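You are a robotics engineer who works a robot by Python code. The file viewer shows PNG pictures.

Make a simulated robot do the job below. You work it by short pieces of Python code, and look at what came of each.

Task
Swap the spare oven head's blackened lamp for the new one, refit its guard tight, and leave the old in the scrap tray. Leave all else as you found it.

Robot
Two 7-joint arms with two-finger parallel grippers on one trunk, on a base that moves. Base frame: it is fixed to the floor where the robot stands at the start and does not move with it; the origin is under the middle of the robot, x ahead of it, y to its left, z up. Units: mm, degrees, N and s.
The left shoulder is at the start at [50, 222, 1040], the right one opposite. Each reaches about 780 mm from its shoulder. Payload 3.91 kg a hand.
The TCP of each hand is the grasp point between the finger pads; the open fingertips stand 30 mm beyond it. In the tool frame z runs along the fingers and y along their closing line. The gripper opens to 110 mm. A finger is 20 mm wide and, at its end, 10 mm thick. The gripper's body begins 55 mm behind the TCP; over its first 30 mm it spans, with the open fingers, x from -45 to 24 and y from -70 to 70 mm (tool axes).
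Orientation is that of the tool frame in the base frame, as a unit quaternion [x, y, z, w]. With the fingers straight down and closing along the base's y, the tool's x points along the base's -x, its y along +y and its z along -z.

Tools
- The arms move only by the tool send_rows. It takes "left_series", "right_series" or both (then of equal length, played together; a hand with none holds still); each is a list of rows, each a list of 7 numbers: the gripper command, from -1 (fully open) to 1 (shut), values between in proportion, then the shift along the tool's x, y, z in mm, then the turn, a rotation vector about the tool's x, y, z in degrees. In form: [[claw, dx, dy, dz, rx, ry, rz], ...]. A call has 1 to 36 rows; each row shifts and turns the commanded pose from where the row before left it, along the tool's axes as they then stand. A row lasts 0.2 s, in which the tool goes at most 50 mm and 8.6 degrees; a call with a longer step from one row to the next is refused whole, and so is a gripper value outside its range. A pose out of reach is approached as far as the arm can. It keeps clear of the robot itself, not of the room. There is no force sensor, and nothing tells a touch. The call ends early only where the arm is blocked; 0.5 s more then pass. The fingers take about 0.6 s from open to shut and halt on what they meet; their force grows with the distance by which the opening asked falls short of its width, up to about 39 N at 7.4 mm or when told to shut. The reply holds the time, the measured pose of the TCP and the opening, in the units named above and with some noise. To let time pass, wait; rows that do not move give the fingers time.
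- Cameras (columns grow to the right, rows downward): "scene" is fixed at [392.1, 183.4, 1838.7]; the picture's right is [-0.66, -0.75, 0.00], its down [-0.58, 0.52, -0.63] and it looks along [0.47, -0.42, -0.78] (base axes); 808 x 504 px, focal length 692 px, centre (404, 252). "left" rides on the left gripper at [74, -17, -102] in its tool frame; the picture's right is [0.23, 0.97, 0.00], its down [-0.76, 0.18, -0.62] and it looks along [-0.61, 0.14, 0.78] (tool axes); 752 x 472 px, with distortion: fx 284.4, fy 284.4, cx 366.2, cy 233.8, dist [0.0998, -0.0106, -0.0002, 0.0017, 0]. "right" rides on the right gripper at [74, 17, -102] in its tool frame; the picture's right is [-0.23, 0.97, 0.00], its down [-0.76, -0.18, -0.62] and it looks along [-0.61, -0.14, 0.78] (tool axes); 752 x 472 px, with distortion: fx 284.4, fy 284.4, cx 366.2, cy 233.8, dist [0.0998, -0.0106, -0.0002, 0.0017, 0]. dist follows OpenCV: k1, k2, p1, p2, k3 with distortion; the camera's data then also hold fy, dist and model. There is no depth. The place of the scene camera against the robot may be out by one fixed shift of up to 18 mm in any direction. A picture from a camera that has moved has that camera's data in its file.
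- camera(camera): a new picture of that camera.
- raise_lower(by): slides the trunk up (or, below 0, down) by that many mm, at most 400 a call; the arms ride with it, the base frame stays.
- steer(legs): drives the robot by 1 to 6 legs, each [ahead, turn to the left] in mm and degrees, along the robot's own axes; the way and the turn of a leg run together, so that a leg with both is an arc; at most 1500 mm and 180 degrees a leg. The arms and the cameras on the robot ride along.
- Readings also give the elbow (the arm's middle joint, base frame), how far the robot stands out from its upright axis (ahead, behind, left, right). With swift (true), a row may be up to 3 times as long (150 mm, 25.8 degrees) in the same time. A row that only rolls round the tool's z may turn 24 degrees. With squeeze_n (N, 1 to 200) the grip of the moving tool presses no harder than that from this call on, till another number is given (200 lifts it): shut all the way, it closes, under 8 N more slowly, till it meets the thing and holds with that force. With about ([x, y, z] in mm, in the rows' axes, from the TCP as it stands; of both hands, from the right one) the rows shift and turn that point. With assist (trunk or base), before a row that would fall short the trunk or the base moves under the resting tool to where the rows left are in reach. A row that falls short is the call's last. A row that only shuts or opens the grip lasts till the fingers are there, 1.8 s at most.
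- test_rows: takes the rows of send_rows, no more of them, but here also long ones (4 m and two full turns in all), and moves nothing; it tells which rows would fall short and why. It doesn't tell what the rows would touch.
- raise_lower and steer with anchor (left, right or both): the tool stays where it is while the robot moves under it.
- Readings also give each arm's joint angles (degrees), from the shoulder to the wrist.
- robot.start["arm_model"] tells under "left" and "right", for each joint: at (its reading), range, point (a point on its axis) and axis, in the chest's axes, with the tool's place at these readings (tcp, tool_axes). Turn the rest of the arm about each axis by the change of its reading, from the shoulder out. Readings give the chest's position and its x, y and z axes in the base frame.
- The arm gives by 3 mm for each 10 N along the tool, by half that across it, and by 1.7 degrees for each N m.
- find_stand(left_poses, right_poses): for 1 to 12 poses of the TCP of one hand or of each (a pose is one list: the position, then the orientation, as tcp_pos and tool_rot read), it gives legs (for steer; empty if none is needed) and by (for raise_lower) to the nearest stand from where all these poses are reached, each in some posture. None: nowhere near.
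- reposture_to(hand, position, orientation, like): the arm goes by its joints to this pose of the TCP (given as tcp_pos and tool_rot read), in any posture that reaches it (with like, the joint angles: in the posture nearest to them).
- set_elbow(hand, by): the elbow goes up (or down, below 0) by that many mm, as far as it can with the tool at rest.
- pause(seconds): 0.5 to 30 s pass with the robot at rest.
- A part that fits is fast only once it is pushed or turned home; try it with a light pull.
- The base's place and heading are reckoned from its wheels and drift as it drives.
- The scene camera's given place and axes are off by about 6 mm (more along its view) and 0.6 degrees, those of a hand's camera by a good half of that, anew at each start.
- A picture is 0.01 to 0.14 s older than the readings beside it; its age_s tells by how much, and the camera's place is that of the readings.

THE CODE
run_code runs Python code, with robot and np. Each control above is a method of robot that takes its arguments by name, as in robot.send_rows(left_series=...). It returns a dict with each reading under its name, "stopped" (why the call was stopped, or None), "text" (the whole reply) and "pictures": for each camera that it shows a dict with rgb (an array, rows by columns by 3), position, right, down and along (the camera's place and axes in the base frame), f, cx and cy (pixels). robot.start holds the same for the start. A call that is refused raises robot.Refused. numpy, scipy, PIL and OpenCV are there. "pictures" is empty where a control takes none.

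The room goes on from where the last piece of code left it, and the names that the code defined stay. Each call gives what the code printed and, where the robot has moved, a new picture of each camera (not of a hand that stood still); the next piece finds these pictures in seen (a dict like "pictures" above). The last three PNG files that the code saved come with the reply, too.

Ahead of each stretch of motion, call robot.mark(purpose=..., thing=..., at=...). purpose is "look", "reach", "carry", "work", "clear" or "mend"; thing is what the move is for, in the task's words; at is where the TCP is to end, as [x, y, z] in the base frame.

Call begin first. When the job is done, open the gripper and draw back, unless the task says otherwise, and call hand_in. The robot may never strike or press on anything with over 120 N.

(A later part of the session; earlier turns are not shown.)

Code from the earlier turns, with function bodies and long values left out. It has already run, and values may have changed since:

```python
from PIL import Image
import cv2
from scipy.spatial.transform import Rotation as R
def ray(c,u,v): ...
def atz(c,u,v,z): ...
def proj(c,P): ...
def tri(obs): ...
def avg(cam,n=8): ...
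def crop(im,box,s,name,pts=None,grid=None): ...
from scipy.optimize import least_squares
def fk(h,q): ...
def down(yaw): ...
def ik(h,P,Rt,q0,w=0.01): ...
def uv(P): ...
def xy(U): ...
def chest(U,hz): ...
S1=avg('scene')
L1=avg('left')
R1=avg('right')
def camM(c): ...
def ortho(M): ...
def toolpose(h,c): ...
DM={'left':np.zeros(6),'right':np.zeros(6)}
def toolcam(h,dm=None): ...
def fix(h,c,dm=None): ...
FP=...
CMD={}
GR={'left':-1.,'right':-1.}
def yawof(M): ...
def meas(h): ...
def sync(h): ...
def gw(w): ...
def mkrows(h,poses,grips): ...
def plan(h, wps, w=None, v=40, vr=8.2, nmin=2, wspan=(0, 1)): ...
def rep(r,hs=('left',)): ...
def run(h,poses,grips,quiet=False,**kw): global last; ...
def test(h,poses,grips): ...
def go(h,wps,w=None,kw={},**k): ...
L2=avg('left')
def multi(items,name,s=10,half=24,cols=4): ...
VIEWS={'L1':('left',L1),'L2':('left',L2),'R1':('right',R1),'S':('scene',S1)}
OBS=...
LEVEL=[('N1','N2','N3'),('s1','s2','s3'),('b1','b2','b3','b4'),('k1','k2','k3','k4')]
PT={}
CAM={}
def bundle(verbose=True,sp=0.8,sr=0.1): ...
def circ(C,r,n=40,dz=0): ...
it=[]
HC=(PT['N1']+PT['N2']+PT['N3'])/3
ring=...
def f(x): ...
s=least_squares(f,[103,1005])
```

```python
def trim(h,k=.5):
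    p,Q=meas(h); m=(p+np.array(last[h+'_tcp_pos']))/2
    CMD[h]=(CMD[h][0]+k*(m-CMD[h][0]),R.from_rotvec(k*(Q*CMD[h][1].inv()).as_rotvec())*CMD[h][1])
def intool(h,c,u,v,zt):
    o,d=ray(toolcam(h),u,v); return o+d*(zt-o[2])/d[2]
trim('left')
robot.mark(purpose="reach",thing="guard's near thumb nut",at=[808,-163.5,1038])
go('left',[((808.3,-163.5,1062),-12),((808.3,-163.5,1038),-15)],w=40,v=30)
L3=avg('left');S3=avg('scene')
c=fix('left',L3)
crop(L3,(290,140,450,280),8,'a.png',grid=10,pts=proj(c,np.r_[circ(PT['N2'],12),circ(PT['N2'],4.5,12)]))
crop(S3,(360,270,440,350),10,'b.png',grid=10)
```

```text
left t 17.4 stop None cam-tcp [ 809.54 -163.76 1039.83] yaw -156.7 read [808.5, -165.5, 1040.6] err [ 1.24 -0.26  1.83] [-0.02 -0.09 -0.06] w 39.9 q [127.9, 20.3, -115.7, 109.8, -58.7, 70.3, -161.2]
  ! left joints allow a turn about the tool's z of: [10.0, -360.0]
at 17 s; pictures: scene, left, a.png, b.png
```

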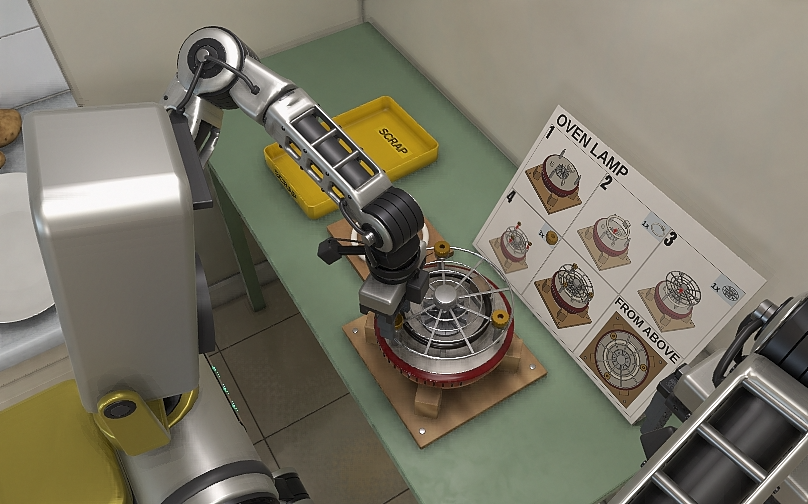

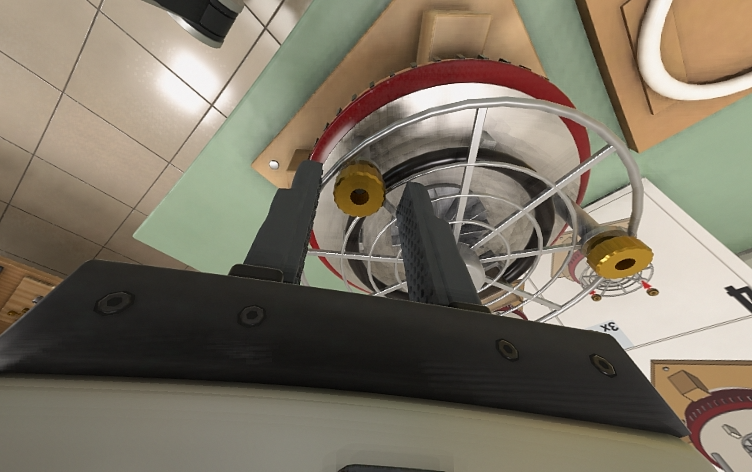

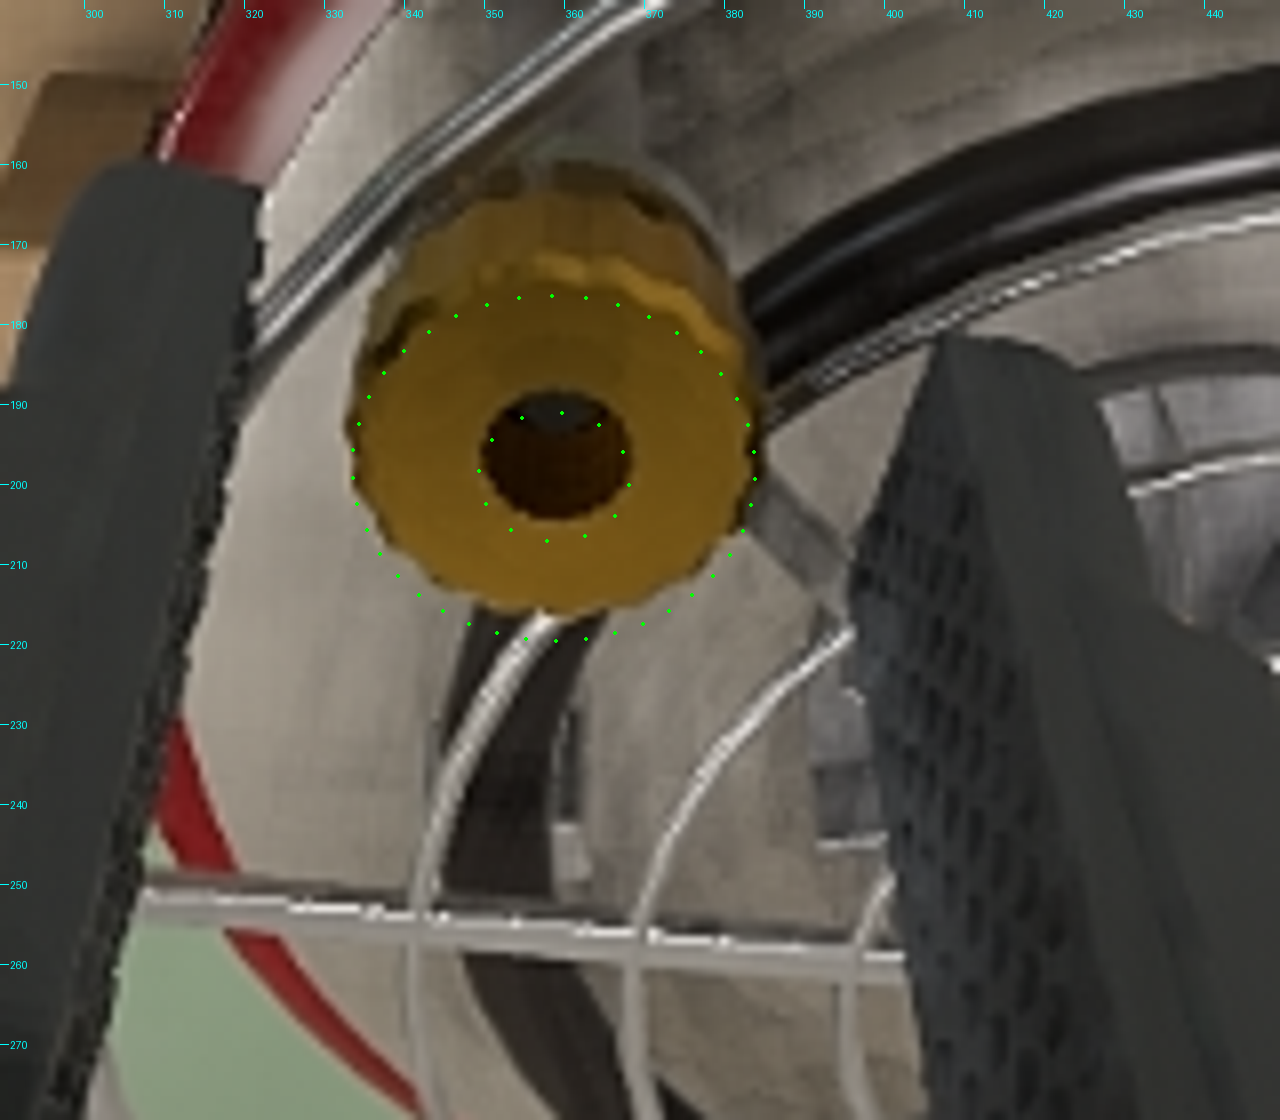

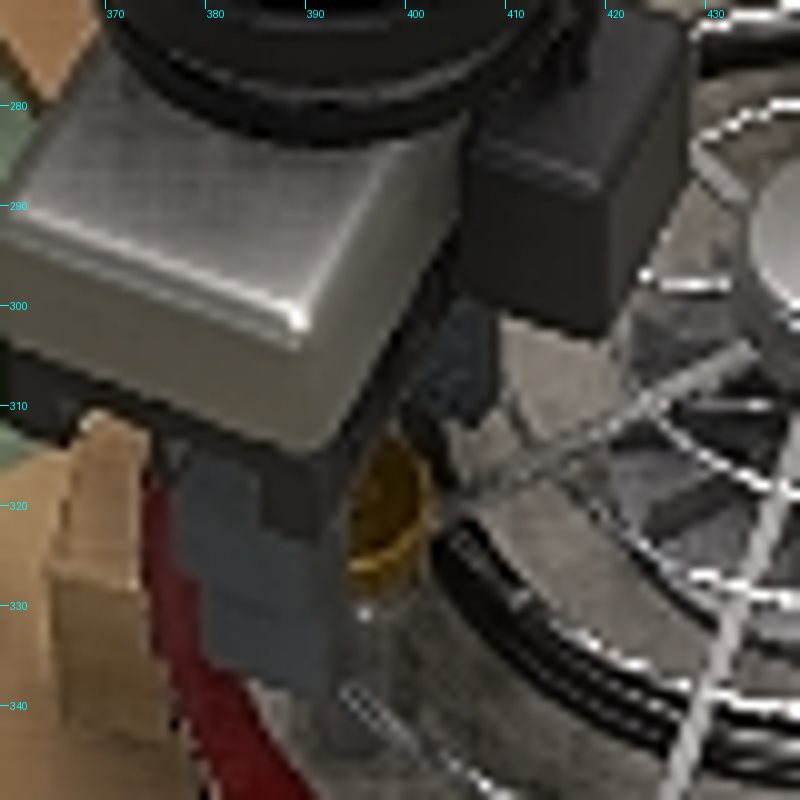

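```python
def settle(h,n=3):
    A=[];B=[];Qs=[]
    global last
    for i in range(n):
        last=robot.pause(seconds=0.5); p,Q=meas(h); A.append(p);B.append(last[h+'_tcp_pos']);Qs.append(Q.as_quat())
    print('cam',np.array(A).tolist().__repr__()[:0],np.array(A),'\nread',np.array(B),'\ncmd',CMD[h][0])
    return np.array(A),np.array(B),R.from_quat(Qs).mean()
A,B,Q=settle('left',3)
L3b=avg('left')
c=fix('left',L3b)
multi([(L3b,q) for q in [(359,196),(624,263),(274,164),(636,150),(656,115),(320,175),(400,197)]],'a.png',cols=4,s=8)
```

```text
cam  [[ 809.47 -163.97 1039.51]
 [ 809.48 -163.96 1039.5 ]
 [ 809.49 -163.97 1039.5 ]] 
read [[ 808.4 -165.7 1040.2]
 [ 808.4 -165.7 1040.2]
 [ 808.4 -165.7 1040.2]] 
cmd [ 808.3 -163.5 1038. ]
at 19 s; pictures: scene, a.png
```

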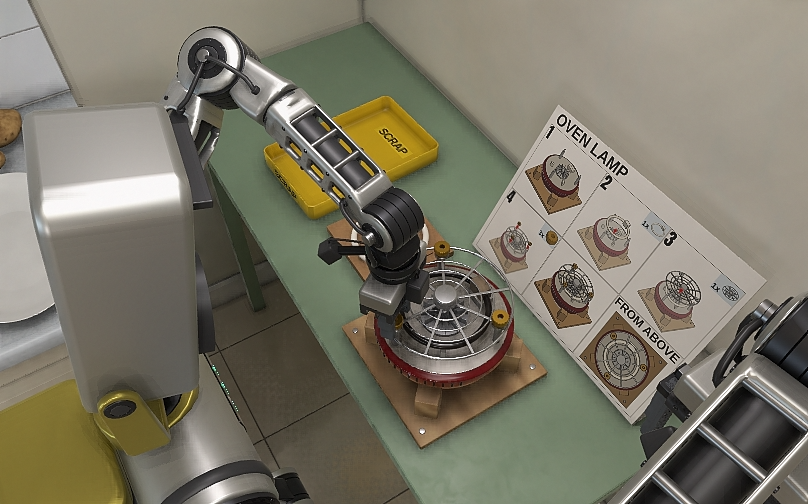

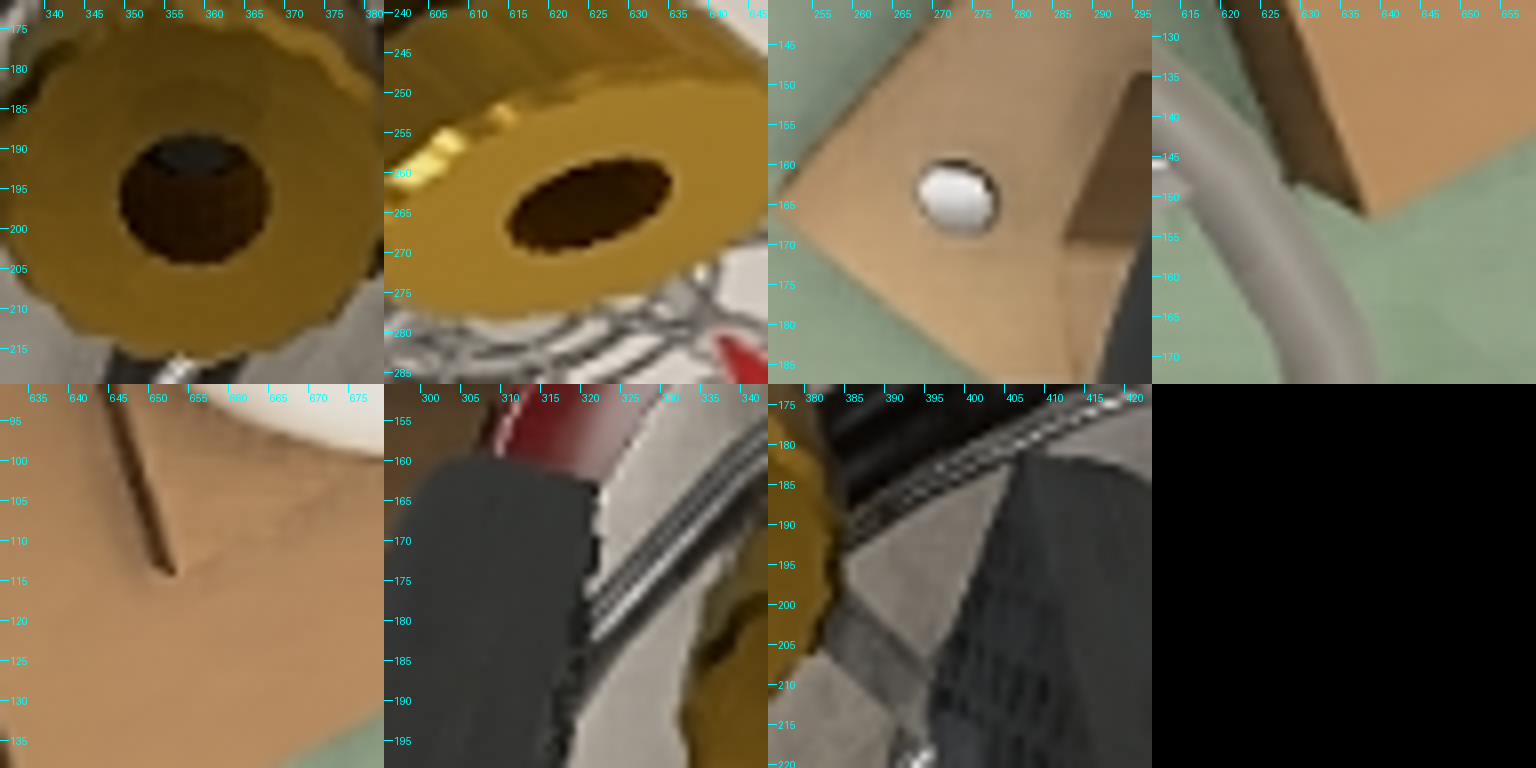

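```python
VIEWS['L3']=('left',L3b)
OBS['L3']=dict(N2=(358.9,196.5),N1=(625.2,264.1),s2=(273.2,164.1),b2=(638.7,152.9),p2=(653.6,114.5))
FP['left']+=[([10,-19.95,30],(322.4,162.8)),([10,19.95,30],(406.5,181)),([-10,19.95,30],(395.7,210.8))]
bundle()
def ptool(v,P,h='left'):
    t=toolcam(h); c=CAM[v]; return t['position']+camM(t)@(camM(c).T@(np.array(P)-c['position']))
print('nut in tool',ptool('L3',PT['N2']))
for z in (21,22,23,24): print(intool('left',None,358.9,196.5,z))
```

```text
fingers left [-0.51 -0.26  0.63  0.13  0.78 -1.27 -0.16  0.43  1.25 -0.14 -1.58  2.03
  1.17 -0.59 -0.57 -1.45 -1.76  2.05]
fingers right [-0.3  -1.12  0.6   1.   -0.05 -0.67 -0.1   1.16]
L1 d [ 0.35 -0.57  0.05 -0.06  0.   -0.11] rms 0.34 worst k1 1.0
L2 d [ 0.41  0.74  0.16 -0.01 -0.02  0.04] rms 0.14 worst p2 0.3
R1 d [-0.09  0.15 -0.24  0.03  0.02  0.01] rms 0.08 worst s1 0.1
S d [ 2.62  2.94 -0.35  0.45 -0.18 -0.75] rms 0.19 worst b3 0.4
L3 d [-0.72 -0.3   0.03  0.   -0.02  0.07] rms 0.13 worst b2 0.2
{'left': array([-3.47,  2.19,  8.4 , -0.53, -0.3 ,  0.1 ]), 'right': array([-1.17, -0.48,  1.76,  0.17,  0.07, -0.08])} [0.42 0.52 0.48 0.15 0.15 0.19]
K [ 792.08 -247.91 1014.91] [0.91 1.13 2.15]
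N1 [ 857.75 -305.08 1017.09] [0.84 1.15 1.18]
N2 [ 808.71 -163.23 1017.05] [0.68 0.66 1.18]
N3 [ 710.24 -276.41 1017.13] [1.   1.07 1.17]
b1 [ 955.02 -239.66  861.32] [1.1  1.27 2.46]
b2 [ 923.07 -405.34  861.26] [1.33 2.02 2.44]
b3 [1094.13 -439.6   861.26] [2.01 2.29 2.47]
b4 [1124.75 -272.92  861.26] [1.85 1.76 2.47]
k1 [1075.76 -330.95  888.68] [2.1  2.19 3.06]
k2 [1071.54 -361.56  888.59] [2.11 2.33 3.05]
k3 [1089.62 -366.75  888.62] [2.18 2.28 3.06]
k4 [1094.72 -335.4   888.65] [2.15 2.14 3.06]
p1 [ 964.2  -278.1   860.37] [1.63 2.16 4.52]
p2 [ 944.08 -373.56  865.43] [1.36 2.39 3.01]
s1 [ 669.87 -330.71  861.81] [1.41 1.73 1.95]
s2 [ 709.55 -125.97  861.81] [1.19 0.97 1.92]
s3 [ 913.71 -166.05  861.82] [1.21 1.07 1.95]
nut in tool [ 0.27 -1.08 22.47]
[ 1.17 -1.27 21.  ]
[ 0.57 -1.15 22.  ]
[-0.04 -1.04 23.  ]
[-0.64 -0.92 24.  ]
at 19 s; pictures: none, as the robot has not moved
```

```python
def rel(h,rows,quiet=False,**kw):
    global last
    last=robot.send_rows(**{h+'_series':[[float(x) for x in r] for r in rows]},**kw)
    p,Q=CMD[h]
    for r in rows:
        p=p+Q.apply(r[1:4]); Q=Q*R.from_rotvec(np.radians(r[4:7]))
    CMD[h]=(p,Q); GR[h]=float(rows[-1][0])
    if not quiet or last['stopped']: rep(last,(h,))
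    if last['stopped']: raise RuntimeError('stopped')
    return last
def roll(g,ang,dz=0,vmax=23.5,first=.45):
    n=int(np.ceil(abs(ang)/vmax+1)); w=np.ones(n); w[0]=first; w[-1]=.5; w/=w.sum()
    return [[g,0,0,dz*x,0,0,ang*x] for x in w]
print(robot.test_rows(left_series=roll(1,-330,-1))['text'])
robot.mark(purpose="work",thing="guard's near thumb nut (unscrew)",at=[809,-163,1037])
rel('left',[[gw(32),0.3,-1.1,3,0,0,0],[1,0,0,0,0,0,0]])
La=avg('left',4)
rel('left',roll(1,-328,0,first=.3))
Lb=avg('left',4)
multi([(La,(362,198)),(Lb,(362,198))],'a.png',half=50,s=7)
```

```text
every row is in reach
left t 19.6 stop None cam-tcp [ 808.32 -163.33 1037.22] yaw -156.7 read [809.0, -163.1, 1038.5] err [ 0.18 -0.96  2.22] [-0.17 -0.02 -0.06] w 23.6 q [127.7, 20.1, -115.7, 109.9, -58.9, 70.0, -161.0]
  ! left joints allow a turn about the tool's z of: [20.0, -360.0]
left t 23.0 stop None cam-tcp [ 808.12 -162.94 1038.18] yaw 171.3 read [808.9, -164.2, 1040.3] err [-0.01 -0.57  3.18] [-0.14 -0.03 -0.11] w 23.1 q [146.2, 7.0, -136.5, 110.0, -34.6, 53.4, 149.1]
  ! left joints allow a turn about the tool's z of: [350.0, -30.0]
at 23 s; pictures: scene, left, a.png
```

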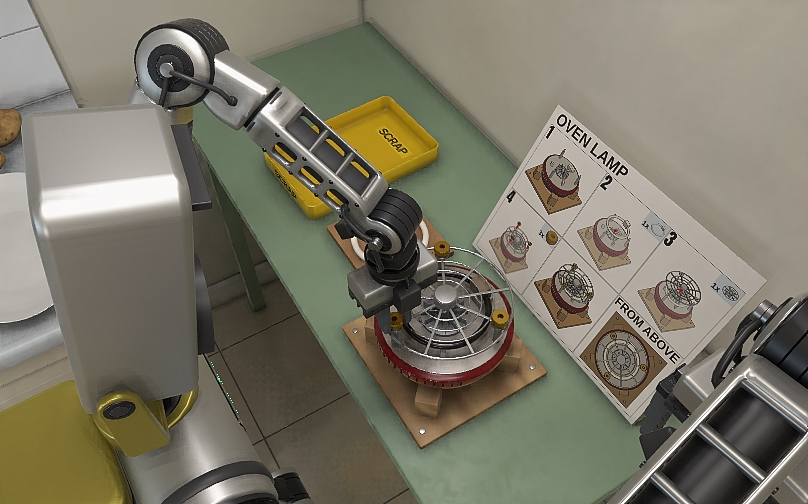

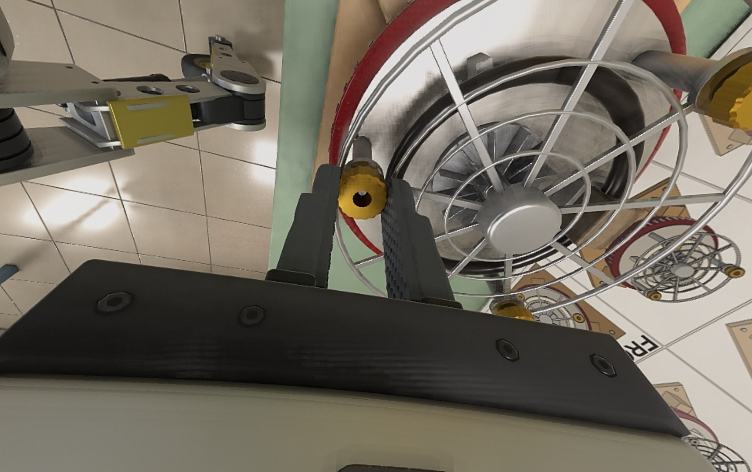

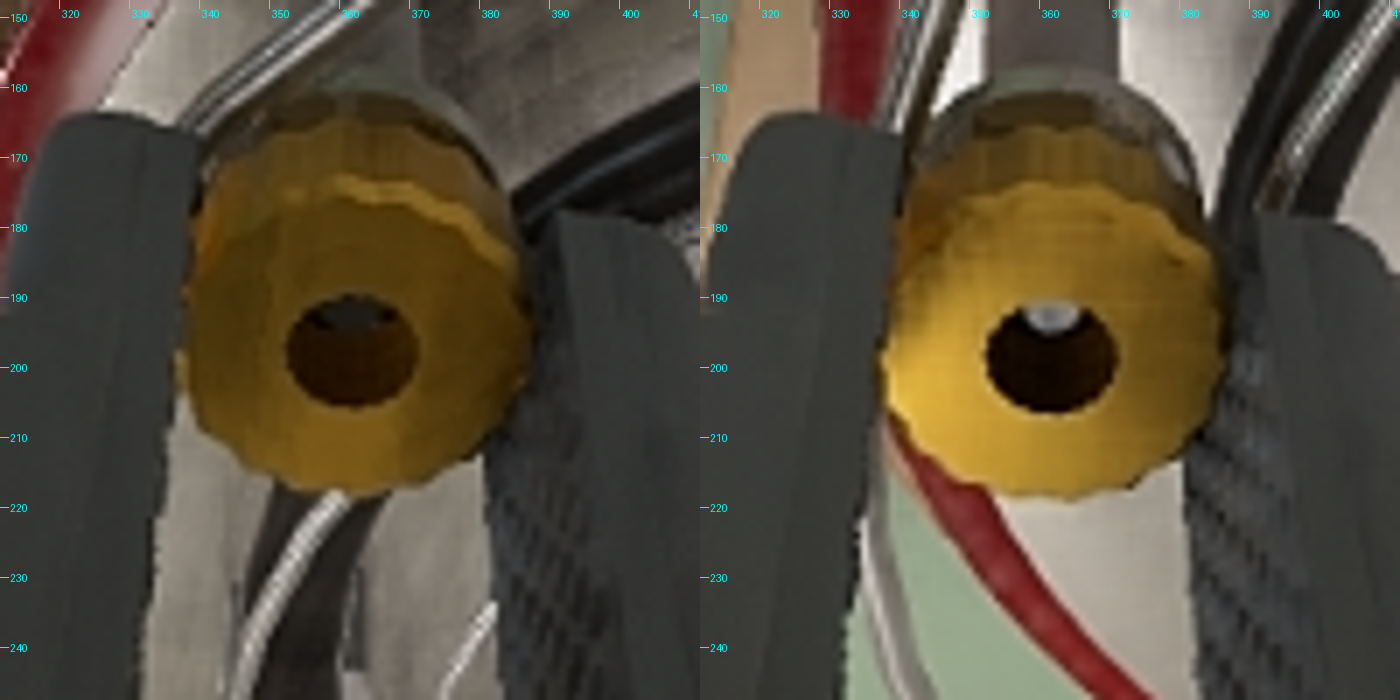

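```python
def regrip(h,ang,dz=0,w=33,dxy=(0,0)):
    rows=[[gw(w),0,0,0,0,0,0]]+roll(gw(w),ang,dz,first=.6)
    for r in rows[1:]:
        pass
    return rows+[[1,0,0,0,0,0,0]]
rel('left',regrip('left',335,-1.1))
La=avg('left',4)
rel('left',roll(1,-350,-3.2))
Lb=avg('left',4)
multi([(La,(362,198)),(Lb,(362,198))],'a.png',half=50,s=7)
```

```text
left t 27.5 stop None cam-tcp [ 809.88 -163.32 1036.46] yaw -163.9 read [809.0, -163.4, 1037.3] err [ 1.74 -0.95  0.36] [-0.12 -0.1  -0.33] w 23.1 q [106.6, 25.1, -92.4, 110.0, -74.4, 89.3, -159.7]
  ! left joints allow a turn about the tool's z of: [10.0, -360.0]
left t 31.1 stop None cam-tcp [ 810.23 -163.24 1039.55] yaw -173.5 read [811.7, -161.3, 1039.7] err [ 2.09 -0.87  0.25] [ 0.12 -0.08  0.09] w 22.3 q [147.9, 5.3, -138.6, 110.1, -31.3, 52.0, 161.6]
  ! left joints allow a turn about the tool's z of: [360.0, -20.0]
at 31 s; pictures: scene, left, a.png
```

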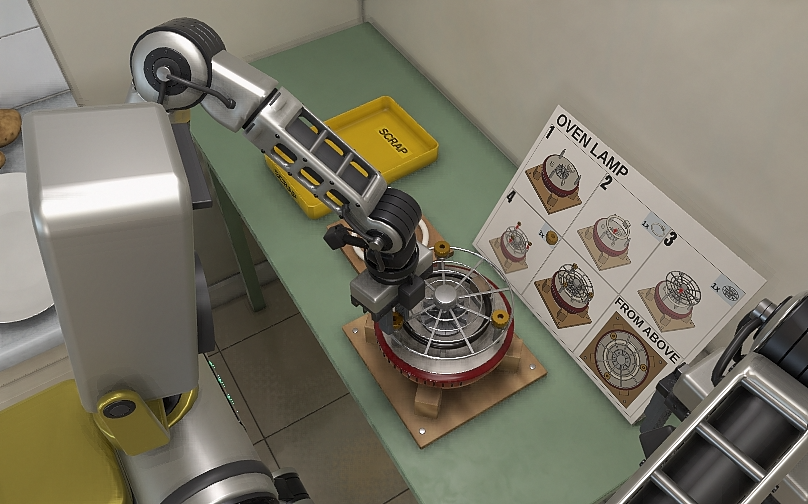

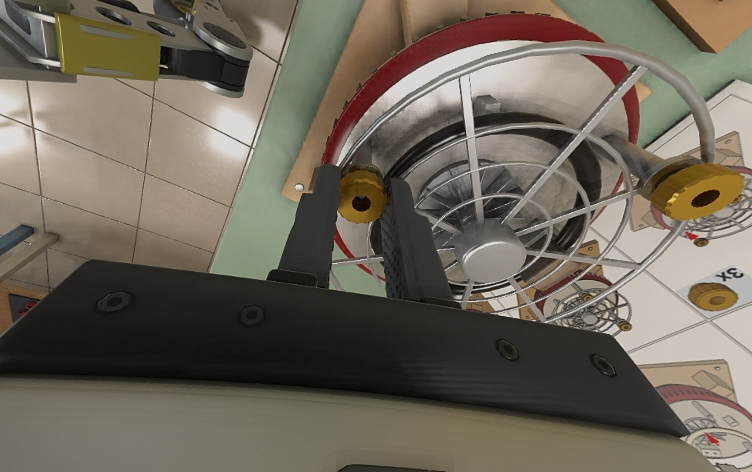

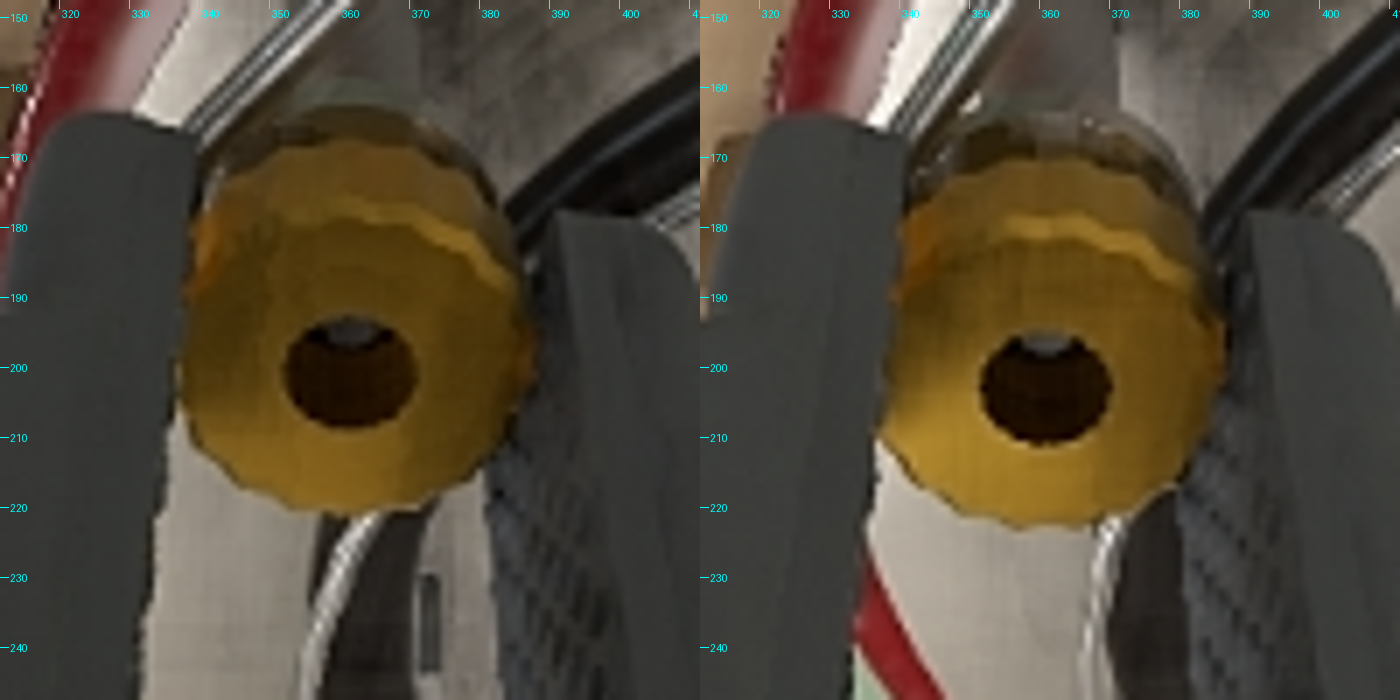

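```python
from scipy import ndimage as ndi
def hole(c,q,rad=16):
    im=c['rgb'].astype(float); u,v=int(round(q[0])),int(round(q[1])); s=4
    sub=im[max(v-rad,0):v+rad+1,u-rad:u+rad+1]; v0=max(v-rad,0)
    Y=cv2.resize((sub[...,0]+sub[...,1])/2-sub[...,2],None,fx=s,fy=s,interpolation=cv2.INTER_CUBIC)
    hi=np.percentile(Y,60); best=None
    m=Y<0.72*min(hi,np.percentile(Y[Y>.55*hi],15)*1.05)
    lab,n=ndi.label(m)
    for i in range(1,n+1):
        b=ndi.binary_fill_holes(lab==i)
        if b[0].any() or b[-1].any() or b[:,0].any() or b[:,-1].any(): continue
        if best is None or b.sum()>best.sum(): best=b
    yy,xx=np.nonzero(best)
    return np.array([(xx.mean()+.5)/s-.5+u-rad,(yy.mean()+.5)/s-.5+v0]),2*np.sqrt(best.sum()/np.pi)/s
for c in (L3b,La,Lb):
    q,d=hole(c,(361,200)); p,M=toolpose('left',c); print(q,d,p,[intool('left',c,*q,z) for z in (18,20,22)])
print(hole(Lb,(705,197),22),hole(La,(640,250),22) if False else '')
c=fix('left',Lb); print(proj(c,PT['N3']),proj(c,PT['N1']),proj(c,PT['s2']),proj(c,PT['K']))
multi([(Lb,(704,197)),(Lb,(299,187)),(Lb,(490,260))],'a.png',half=40,s=6)
```

```text
[358.59 196.14] 17.510339741607996 [ 809.49 -163.97 1039.5 ] [array([ 3.15, -1.8 , 18.  ]), array([ 1.94, -1.57, 20.  ]), array([ 0.73, -1.34, 22.  ])]
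[361.39 200.6 ] 17.350549699024526 [ 809.88 -163.32 1036.46] [array([ 1.1 , -0.04, 18.  ]), array([-0.15,  0.22, 20.  ]), array([-1.39,  0.49, 22.  ])]
[360.98 202.81] 17.38033607236688 [ 810.23 -163.24 1039.55] [array([-0.12,  0.03, 18.  ]), array([-1.39,  0.3 , 20.  ]), array([-2.65,  0.56, 22.  ])]
(array([705.03, 198.  ]), np.float64(19.74260508727386)) 
[460.51 347.23] [701.66 197.95] [298.96 186.61] [490.7  262.45]
at 31 s; pictures: a.png
```

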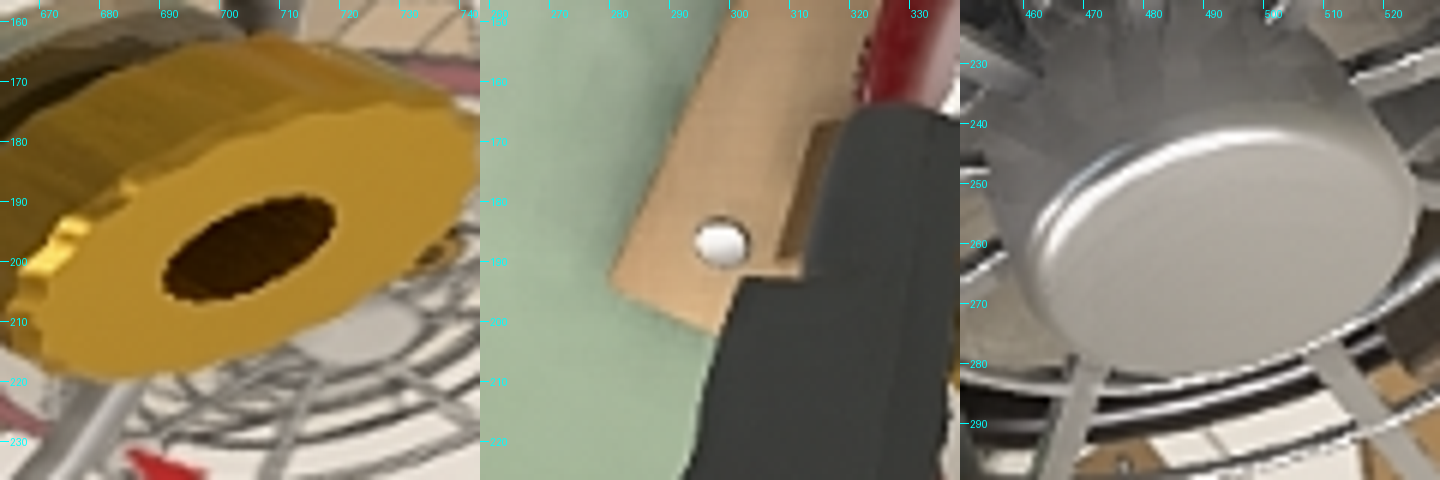

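```python
def pnp(h,c,obs,sp=1.5,sr=.08,show=True):
    c0=fix(h,c); p,M=toolpose(h,c)
    def cam(d):
        o=dict(c0); Q=R.from_rotvec(np.radians(d[3:])); o['position']=p+d[:3]+Q.apply(c0['position']-p)
        for k in('right','down','along'): o[k]=Q.apply(c0[k])
        return o
    def f(d): 
        o=cam(d); return np.r_[np.concatenate([(proj(o,P)-q)/.35 for P,q in obs]),d[:3]/sp,d[3:]/sr]
    s=least_squares(f,np.zeros(6))
    if show: print('pnp tcp',p+s.x[:3],'d',s.x,'res',s.fun[:-6]*.35)
    return p+s.x[:3],cam(s.x)
c=fix('left',La); qa=hole(La,proj(c,PT['N1']),20)[0]; print(qa,proj(c,PT['N1']),proj(c,PT['s2']))
pnp('left',La,[(PT['N1'],qa),(PT['N2']+[0,0,.9],hole(La,(361,200))[0])])
pnp('left',Lb,[(PT['N1'],(705,198)),(PT['s2'],(298.7,186.6)),(PT['N2']+[0,0,1.9],hole(Lb,(361,200))[0])]);
```

```text
[661.89 241.56] [661.37 243.66] [283.29 176.84]
pnp tcp [ 808.82 -162.96 1037.74] d [-1.06  0.36  1.29  0.04  0.01  0.08] res [ 0.06 -0.31 -0.08  0.33]
pnp tcp [ 809.77 -162.96 1038.66] d [-0.46  0.28 -0.9  -0.06  0.   -0.  ] res [ 0.01  0.12  0.28  0.12 -0.14 -0.19]
at 31 s; pictures: none, as the robot has not moved
```

```python
def wroll(h,g,ang,dw=(0,0,0),base=None,first=.45,vmax=23.5):
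    # roll by ang about tool z while shifting dw in the base frame
    Q=CMD[h][1] if base is None else base; rows=roll(g,ang,0,first=first,vmax=vmax)
    for r in rows:
        r[1:4]=Q.inv().apply(np.array(dw,float)*r[6]/ang); Q=Q*R.from_rotvec([0,0,np.radians(r[6])])
    return rows
def regrip(h,ang,dw=(0,0,0),w=33):
    return [[gw(w),0,0,0,0,0,0]]+wroll(h,gw(w),ang,dw,first=.6)+[[1,0,0,0,0,0,0]]
def look(nut,rise,others,h='left'):
    c=avg(h,4); cf=fix(h,c); obs=[]
    q,d=hole(c,(361,199)); obs.append((PT[nut]+[0,0,rise],q))
    for k,dz in others:
        P=PT[k]+[0,0,dz]; qq=proj(cf,P)
        if (P-cf['position'])@cf['along']>30 and 25<qq[0]<727 and 15<qq[1]<(255+qq[0]*.075 if qq[0]<600 else 330):
            try: obs.append((P,hole(c,qq,22)[0]))
            except Exception as e: pass
    print('hole',q,'n',len(obs),end=' '); p,cc=pnp(h,c,obs); return c,p
rel('left',regrip('left',350,(-.5,0,-2.0)))
La,pa=look('N2',1.9,[('N1',0),('N3',0)])
rel('left',roll(1,-350,-3.2))
Lb,pb=look('N2',2.9,[('N1',0),('N3',0)])
multi([(La,(362,198)),(Lb,(362,198))],'a.png',half=50,s=7)
```

```text
left t 35.6 stop None cam-tcp [ 808.91 -161.63 1038.13] yaw -163.7 read [809.6, -163.5, 1039.5] err [1.27 0.74 0.83] [-0.38  0.06 -0.13] w 22.9 q [105.9, 25.3, -91.9, 110.5, -75.2, 89.5, -159.3]
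  ! left joints allow a turn about the tool's z of: [10.0, -360.0]
hole [361.47 200.53] n 2 pnp tcp [ 808.72 -162.85 1038.78] d [-0.19 -1.23  0.65  0.01  0.    0.02] res [ 0.01  0.12  0.02 -0.1 ]
left t 39.2 stop None cam-tcp [ 808.69 -163.21 1038.72] yaw -173.5 read [808.9, -163.6, 1039.5] err [ 1.05 -0.84 -1.78] [ 0.01 -0.06  0.08] w 22.2 q [147.2, 6.2, -137.5, 110.0, -32.8, 52.9, 162.9]
  ! left joints allow a turn about the tool's z of: [360.0, -20.0]
hole [361.66 199.94] n 2 pnp tcp [ 808.14 -163.1  1039.53] d [-0.55  0.11  0.81 -0.02 -0.   -0.02] res [-0.02 -0.08  0.01  0.09]
at 39 s; pictures: scene, a.png
```

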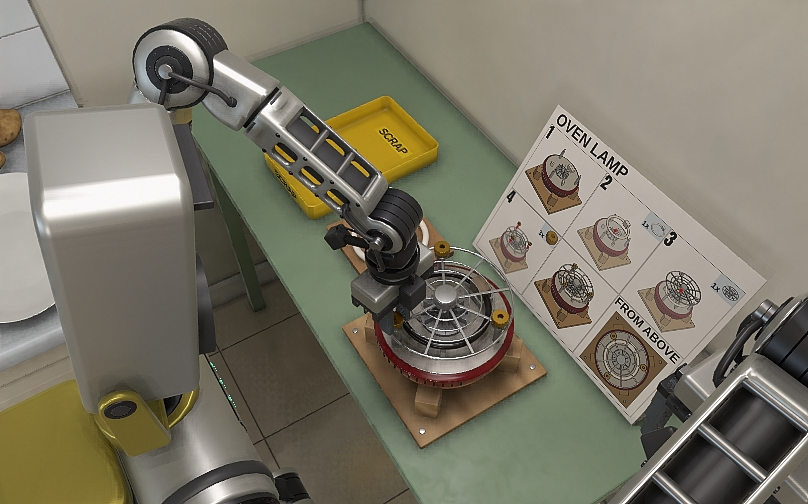

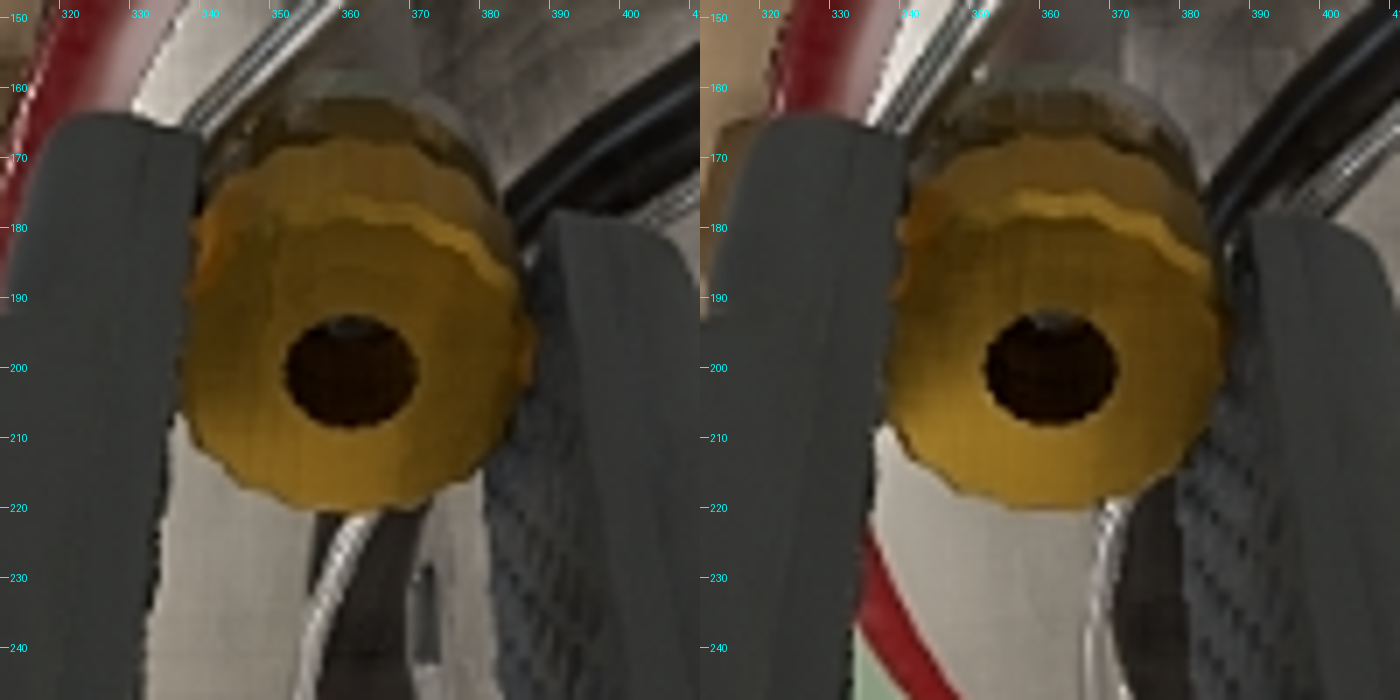

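```python
rel('left',regrip('left',350,(0,0,-2.3)))
La,pa=look('N2',2.7,[('N1',0),('N3',0)])
rel('left',roll(1,-350,-3.5))
Lb,pb=look('N2',3.6,[('N1',0),('N3',0)])
multi([(La,(362,198)),(Lb,(362,198))],'a.png',half=50,s=7)
```

```text
left t 43.7 stop None cam-tcp [ 808.13 -162.46 1038.06] yaw -163.9 read [809.5, -163.7, 1039.0] err [ 0.49 -0.09 -0.14] [-0.07  0.27 -0.31] w 23.2 q [104.9, 25.4, -90.8, 110.3, -75.6, 90.3, -159.4]
  ! left joints allow a turn about the tool's z of: [10.0, -360.0]
hole [361.64 201.15] n 2 pnp tcp [ 808.76 -162.9  1039.05] d [ 0.62 -0.44  1.    0.01  0.    0.03] res [-0.02  0.11  0.04 -0.1 ]
left t 47.3 stop None cam-tcp [ 809.65 -163.36 1040.93] yaw -173.3 read [809.5, -163.2, 1042.8] err [ 2.01 -0.99 -0.77] [ 0.02 -0.21  0.29] w 22.5 q [146.3, 7.3, -136.3, 109.7, -34.6, 54.2, 164.6]
  ! left joints allow a turn about the tool's z of: [360.0, -20.0]
hole [361.4  202.96] n 2 pnp tcp [ 810.2  -162.48 1041.92] d [ 0.55  0.88  0.99 -0.16 -0.05 -0.25] res [-0.06 -1.06  0.05  1.  ]
at 47 s; pictures: scene, a.png
```

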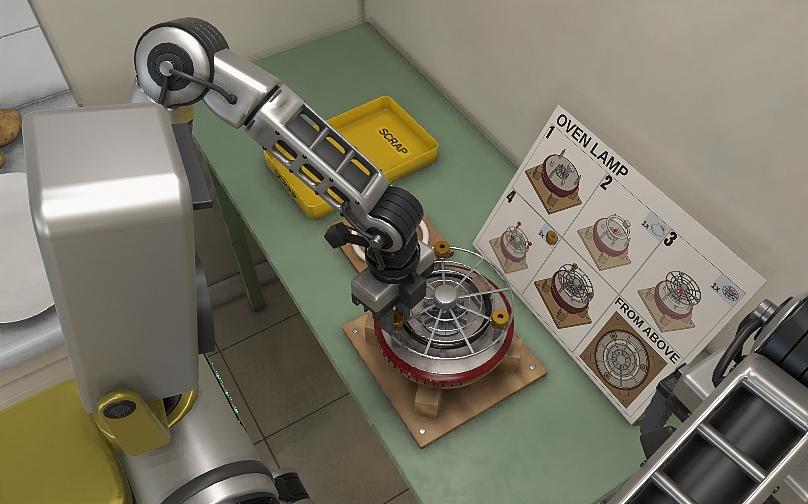

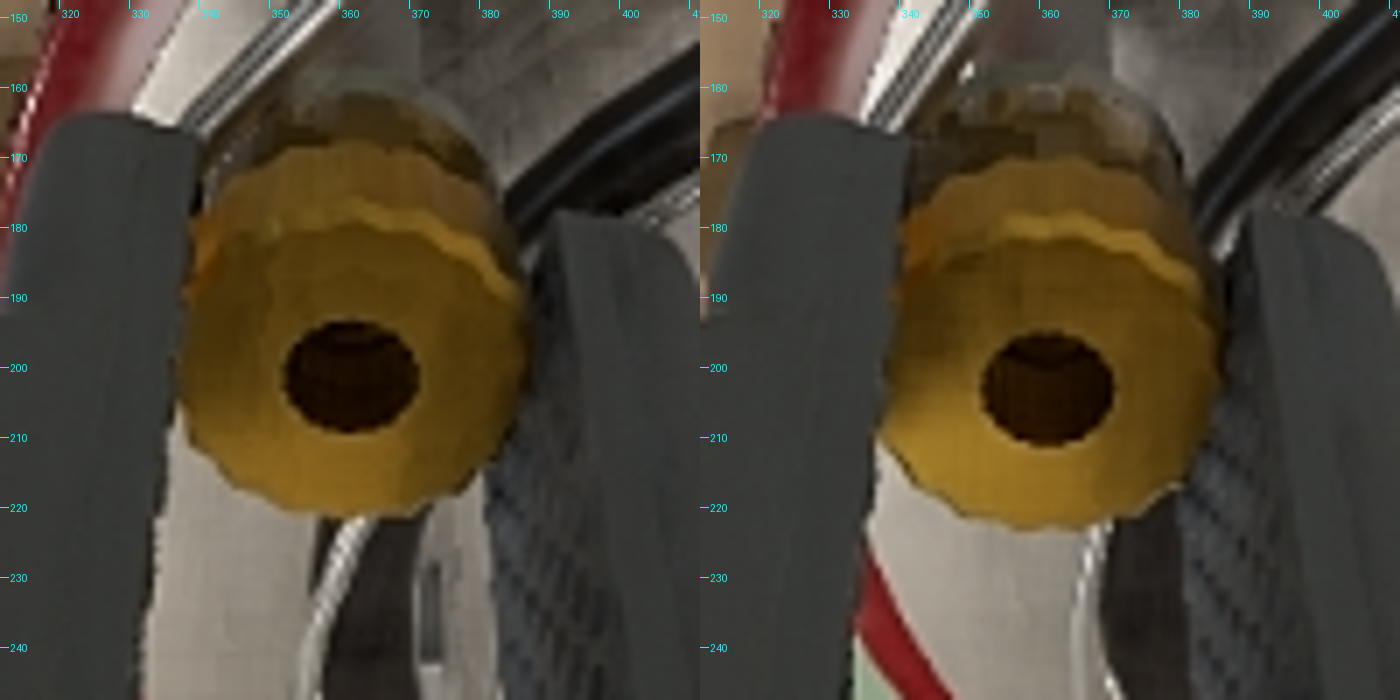

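```python
def below(v,P,q):
    s=least_squares(lambda z:proj(CAM[v],[P[0],P[1],z[0]])-q,[P[2]-8]); return s.x[0],s.fun
print(below('L3',PT['b2'],(629.2,148.5)),below('L2',PT['b1'],(524.5,37.8)),below('L2',PT['b2'],(541.3,171)))
robot.mark(purpose="carry",thing="near thumb nut to the table",at=xy([1030,-10,881]).round().tolist())
rel('left',[[1,0,0,-4,0,0,0],[1,0,0,-9,0,0,0],[1,0,0,-9,0,0,0]])
Lc=avg('left',4)
c=fix('left',Lc)
crop(Lc,(300,110,430,240),8,'a.png',grid=10)
print(hole(Lc,(361,200)))
```

```text
(np.float64(849.4075741773225), array([ 0.36, -0.68])) (np.float64(848.239811083403), array([-0.05,  0.19])) (np.float64(847.2244274682918), array([-0.09,  0.1 ]))
left t 48.3 stop None cam-tcp [ 808.55 -163.31 1063.88] yaw -173.6 read [809.5, -163.9, 1064.1] err [ 0.91 -0.94  0.18] [-0.1  -0.06 -0.01] w 22.5 q [148.3, 8.6, -134.8, 108.4, -33.2, 57.8, 163.4]
  ! left joints allow a turn about the tool's z of: [360.0, -20.0]
(array([361.32, 203.17]), np.float64(16.97498231126844))
at 48 s; pictures: scene, left, a.png
```

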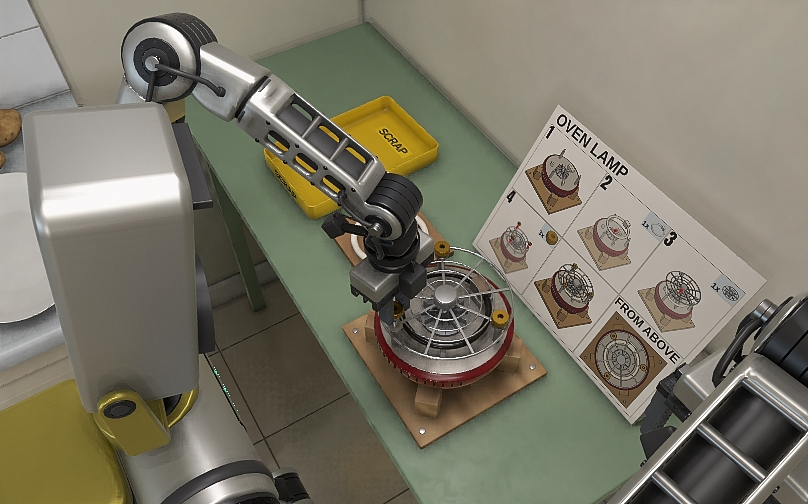

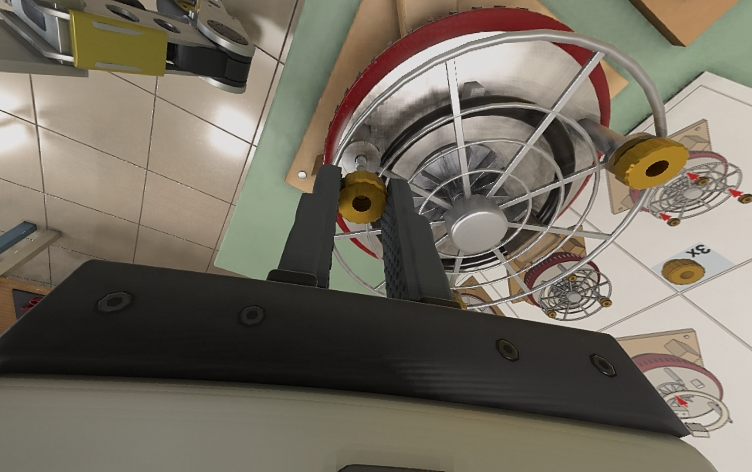

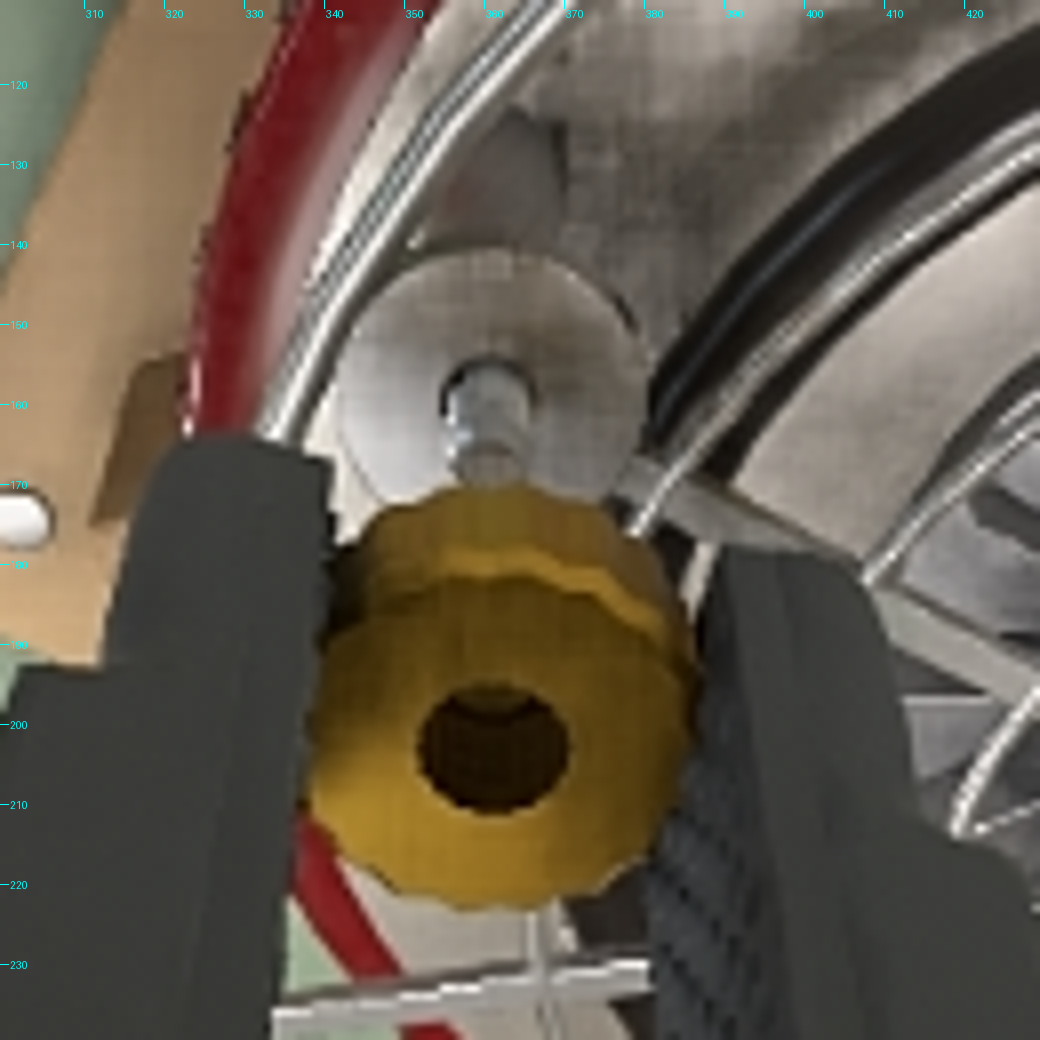

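```python
q1=hole(Lc,proj(fix('left',Lc),PT['N1']),22)[0]
p,cc=pnp('left',Lc,[(PT['N1'],q1),(PT['s2'],(301.7,174.3))])
for z in (1000,1002,1004,1006): print(z,proj(cc,[PT['N2'][0],PT['N2'][1],z]))
it=[]
for cam,k in((cc,'N1'),(CAM['L3'],'N1'),(CAM['L2'],'N1')):
    pts=np.r_[circ(PT[k],12,dz=-11),circ(PT[k],12,dz=-15)]
    it.append((cam,proj(cam,PT[k]-[0,0,10]),proj(cam,pts)))
multi(it,'a.png',half=50,s=5)
```

```text
pnp tcp [ 808.62 -164.01 1064.15] d [ 0.07 -0.69  0.28 -0.01 -0.01 -0.01] res [ 0.01  0.03  0.02 -0.06]
1000 [360.03 158.95]
1002 [360.   160.44]
1004 [359.98 161.96]
1006 [359.96 163.51]
at 48 s; pictures: a.png
```

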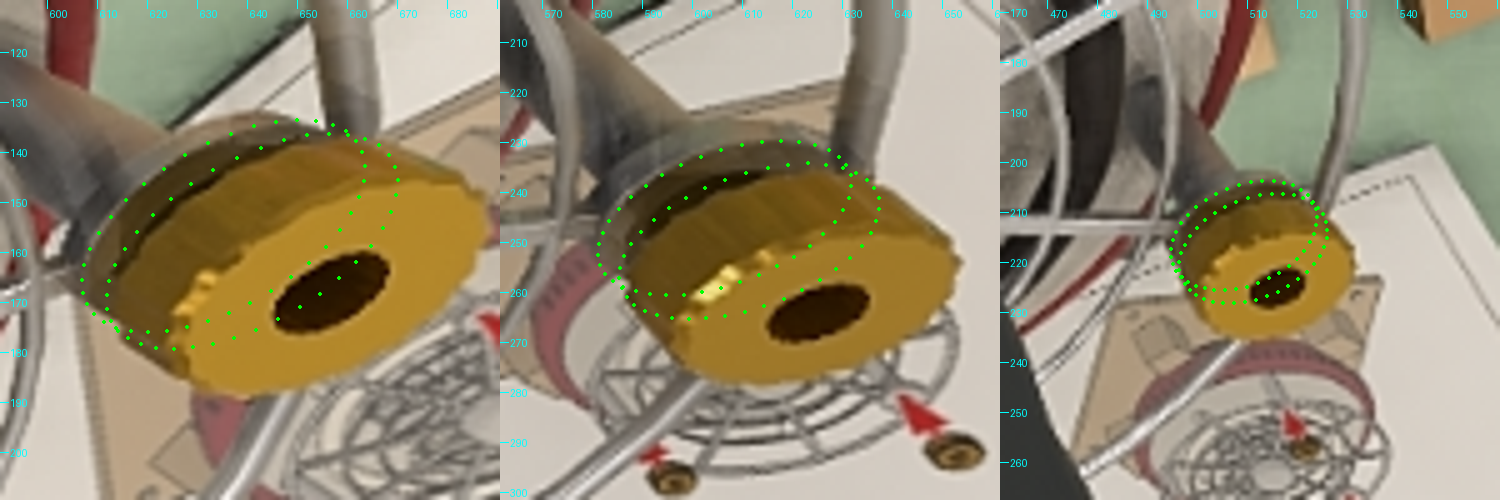

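```python
CMD['left']=(np.array([808.7,-163.6,1064.1]),CMD['left'][1])
PARK={'N2':xy([1030,-10,0])[:2],'N1':xy([1080,-10,0])[:2],'N3':xy([1130,-10,0])[:2]}
P=PARK['N2']
def go(h,wps,w=None,kw=None,**k):
    ps,gs=plan(h,wps,w,**k); t=test(h,ps,gs); kw=dict(kw or {})
    if 'every row is in reach' not in t: raise RuntimeError(t)
    try: return run(h,ps,gs,**kw)
    except robot.Refused as e:
        if 'swift' in kw or len(ps)>36: raise
        print('refused:',str(e)[:150]); return run(h,ps,gs,swift=True,**kw)
go('left',[((900,-160,1068),-55),((P[0]-8,P[1]+3,1010),-125),((P[0],P[1],905),-186),((P[0],P[1],893),-187)],v=42,vr=20)
rel('left',[[1,0,0,6,0,0,0],[1,0,0,4,0,0,0]])
Lc=avg('left',4)
crop(Lc,(300,110,430,240),8,'a.png',grid=10)
print(hole(Lc,(361,200)))
```

```text
refused: row 1 steps farther than a row can; nothing moved
left t 50.9 stop None cam-tcp [1012.77 -191.33  889.99] yaw -0.7 read [1013.9, -189.6, 891.4] err [ 0.15 -2.63 -3.01] [-0.32  0.4  -0.06] w 22.5 q [108.1, 60.8, -125.9, 123.1, -93.7, 68.2, -20.9]
  ! left joints allow a turn about the tool's z of: [150.0, -190.0]
left t 51.7 stop None cam-tcp [1012.8  -190.37  882.37] yaw -0.5 read [1013.8, -189.7, 881.9] err [ 0.18 -1.66 -0.63] [-0.24  0.36  0.11] w 22.5 q [106.8, 60.4, -126.3, 122.6, -94.9, 67.1, -20.4]
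  ! left joints allow a turn about the tool's z of: [150.0, -190.0]
(array([365.06, 198.33]), np.float64(2.4592453796829674))
at 52 s; pictures: scene, left, a.png
```

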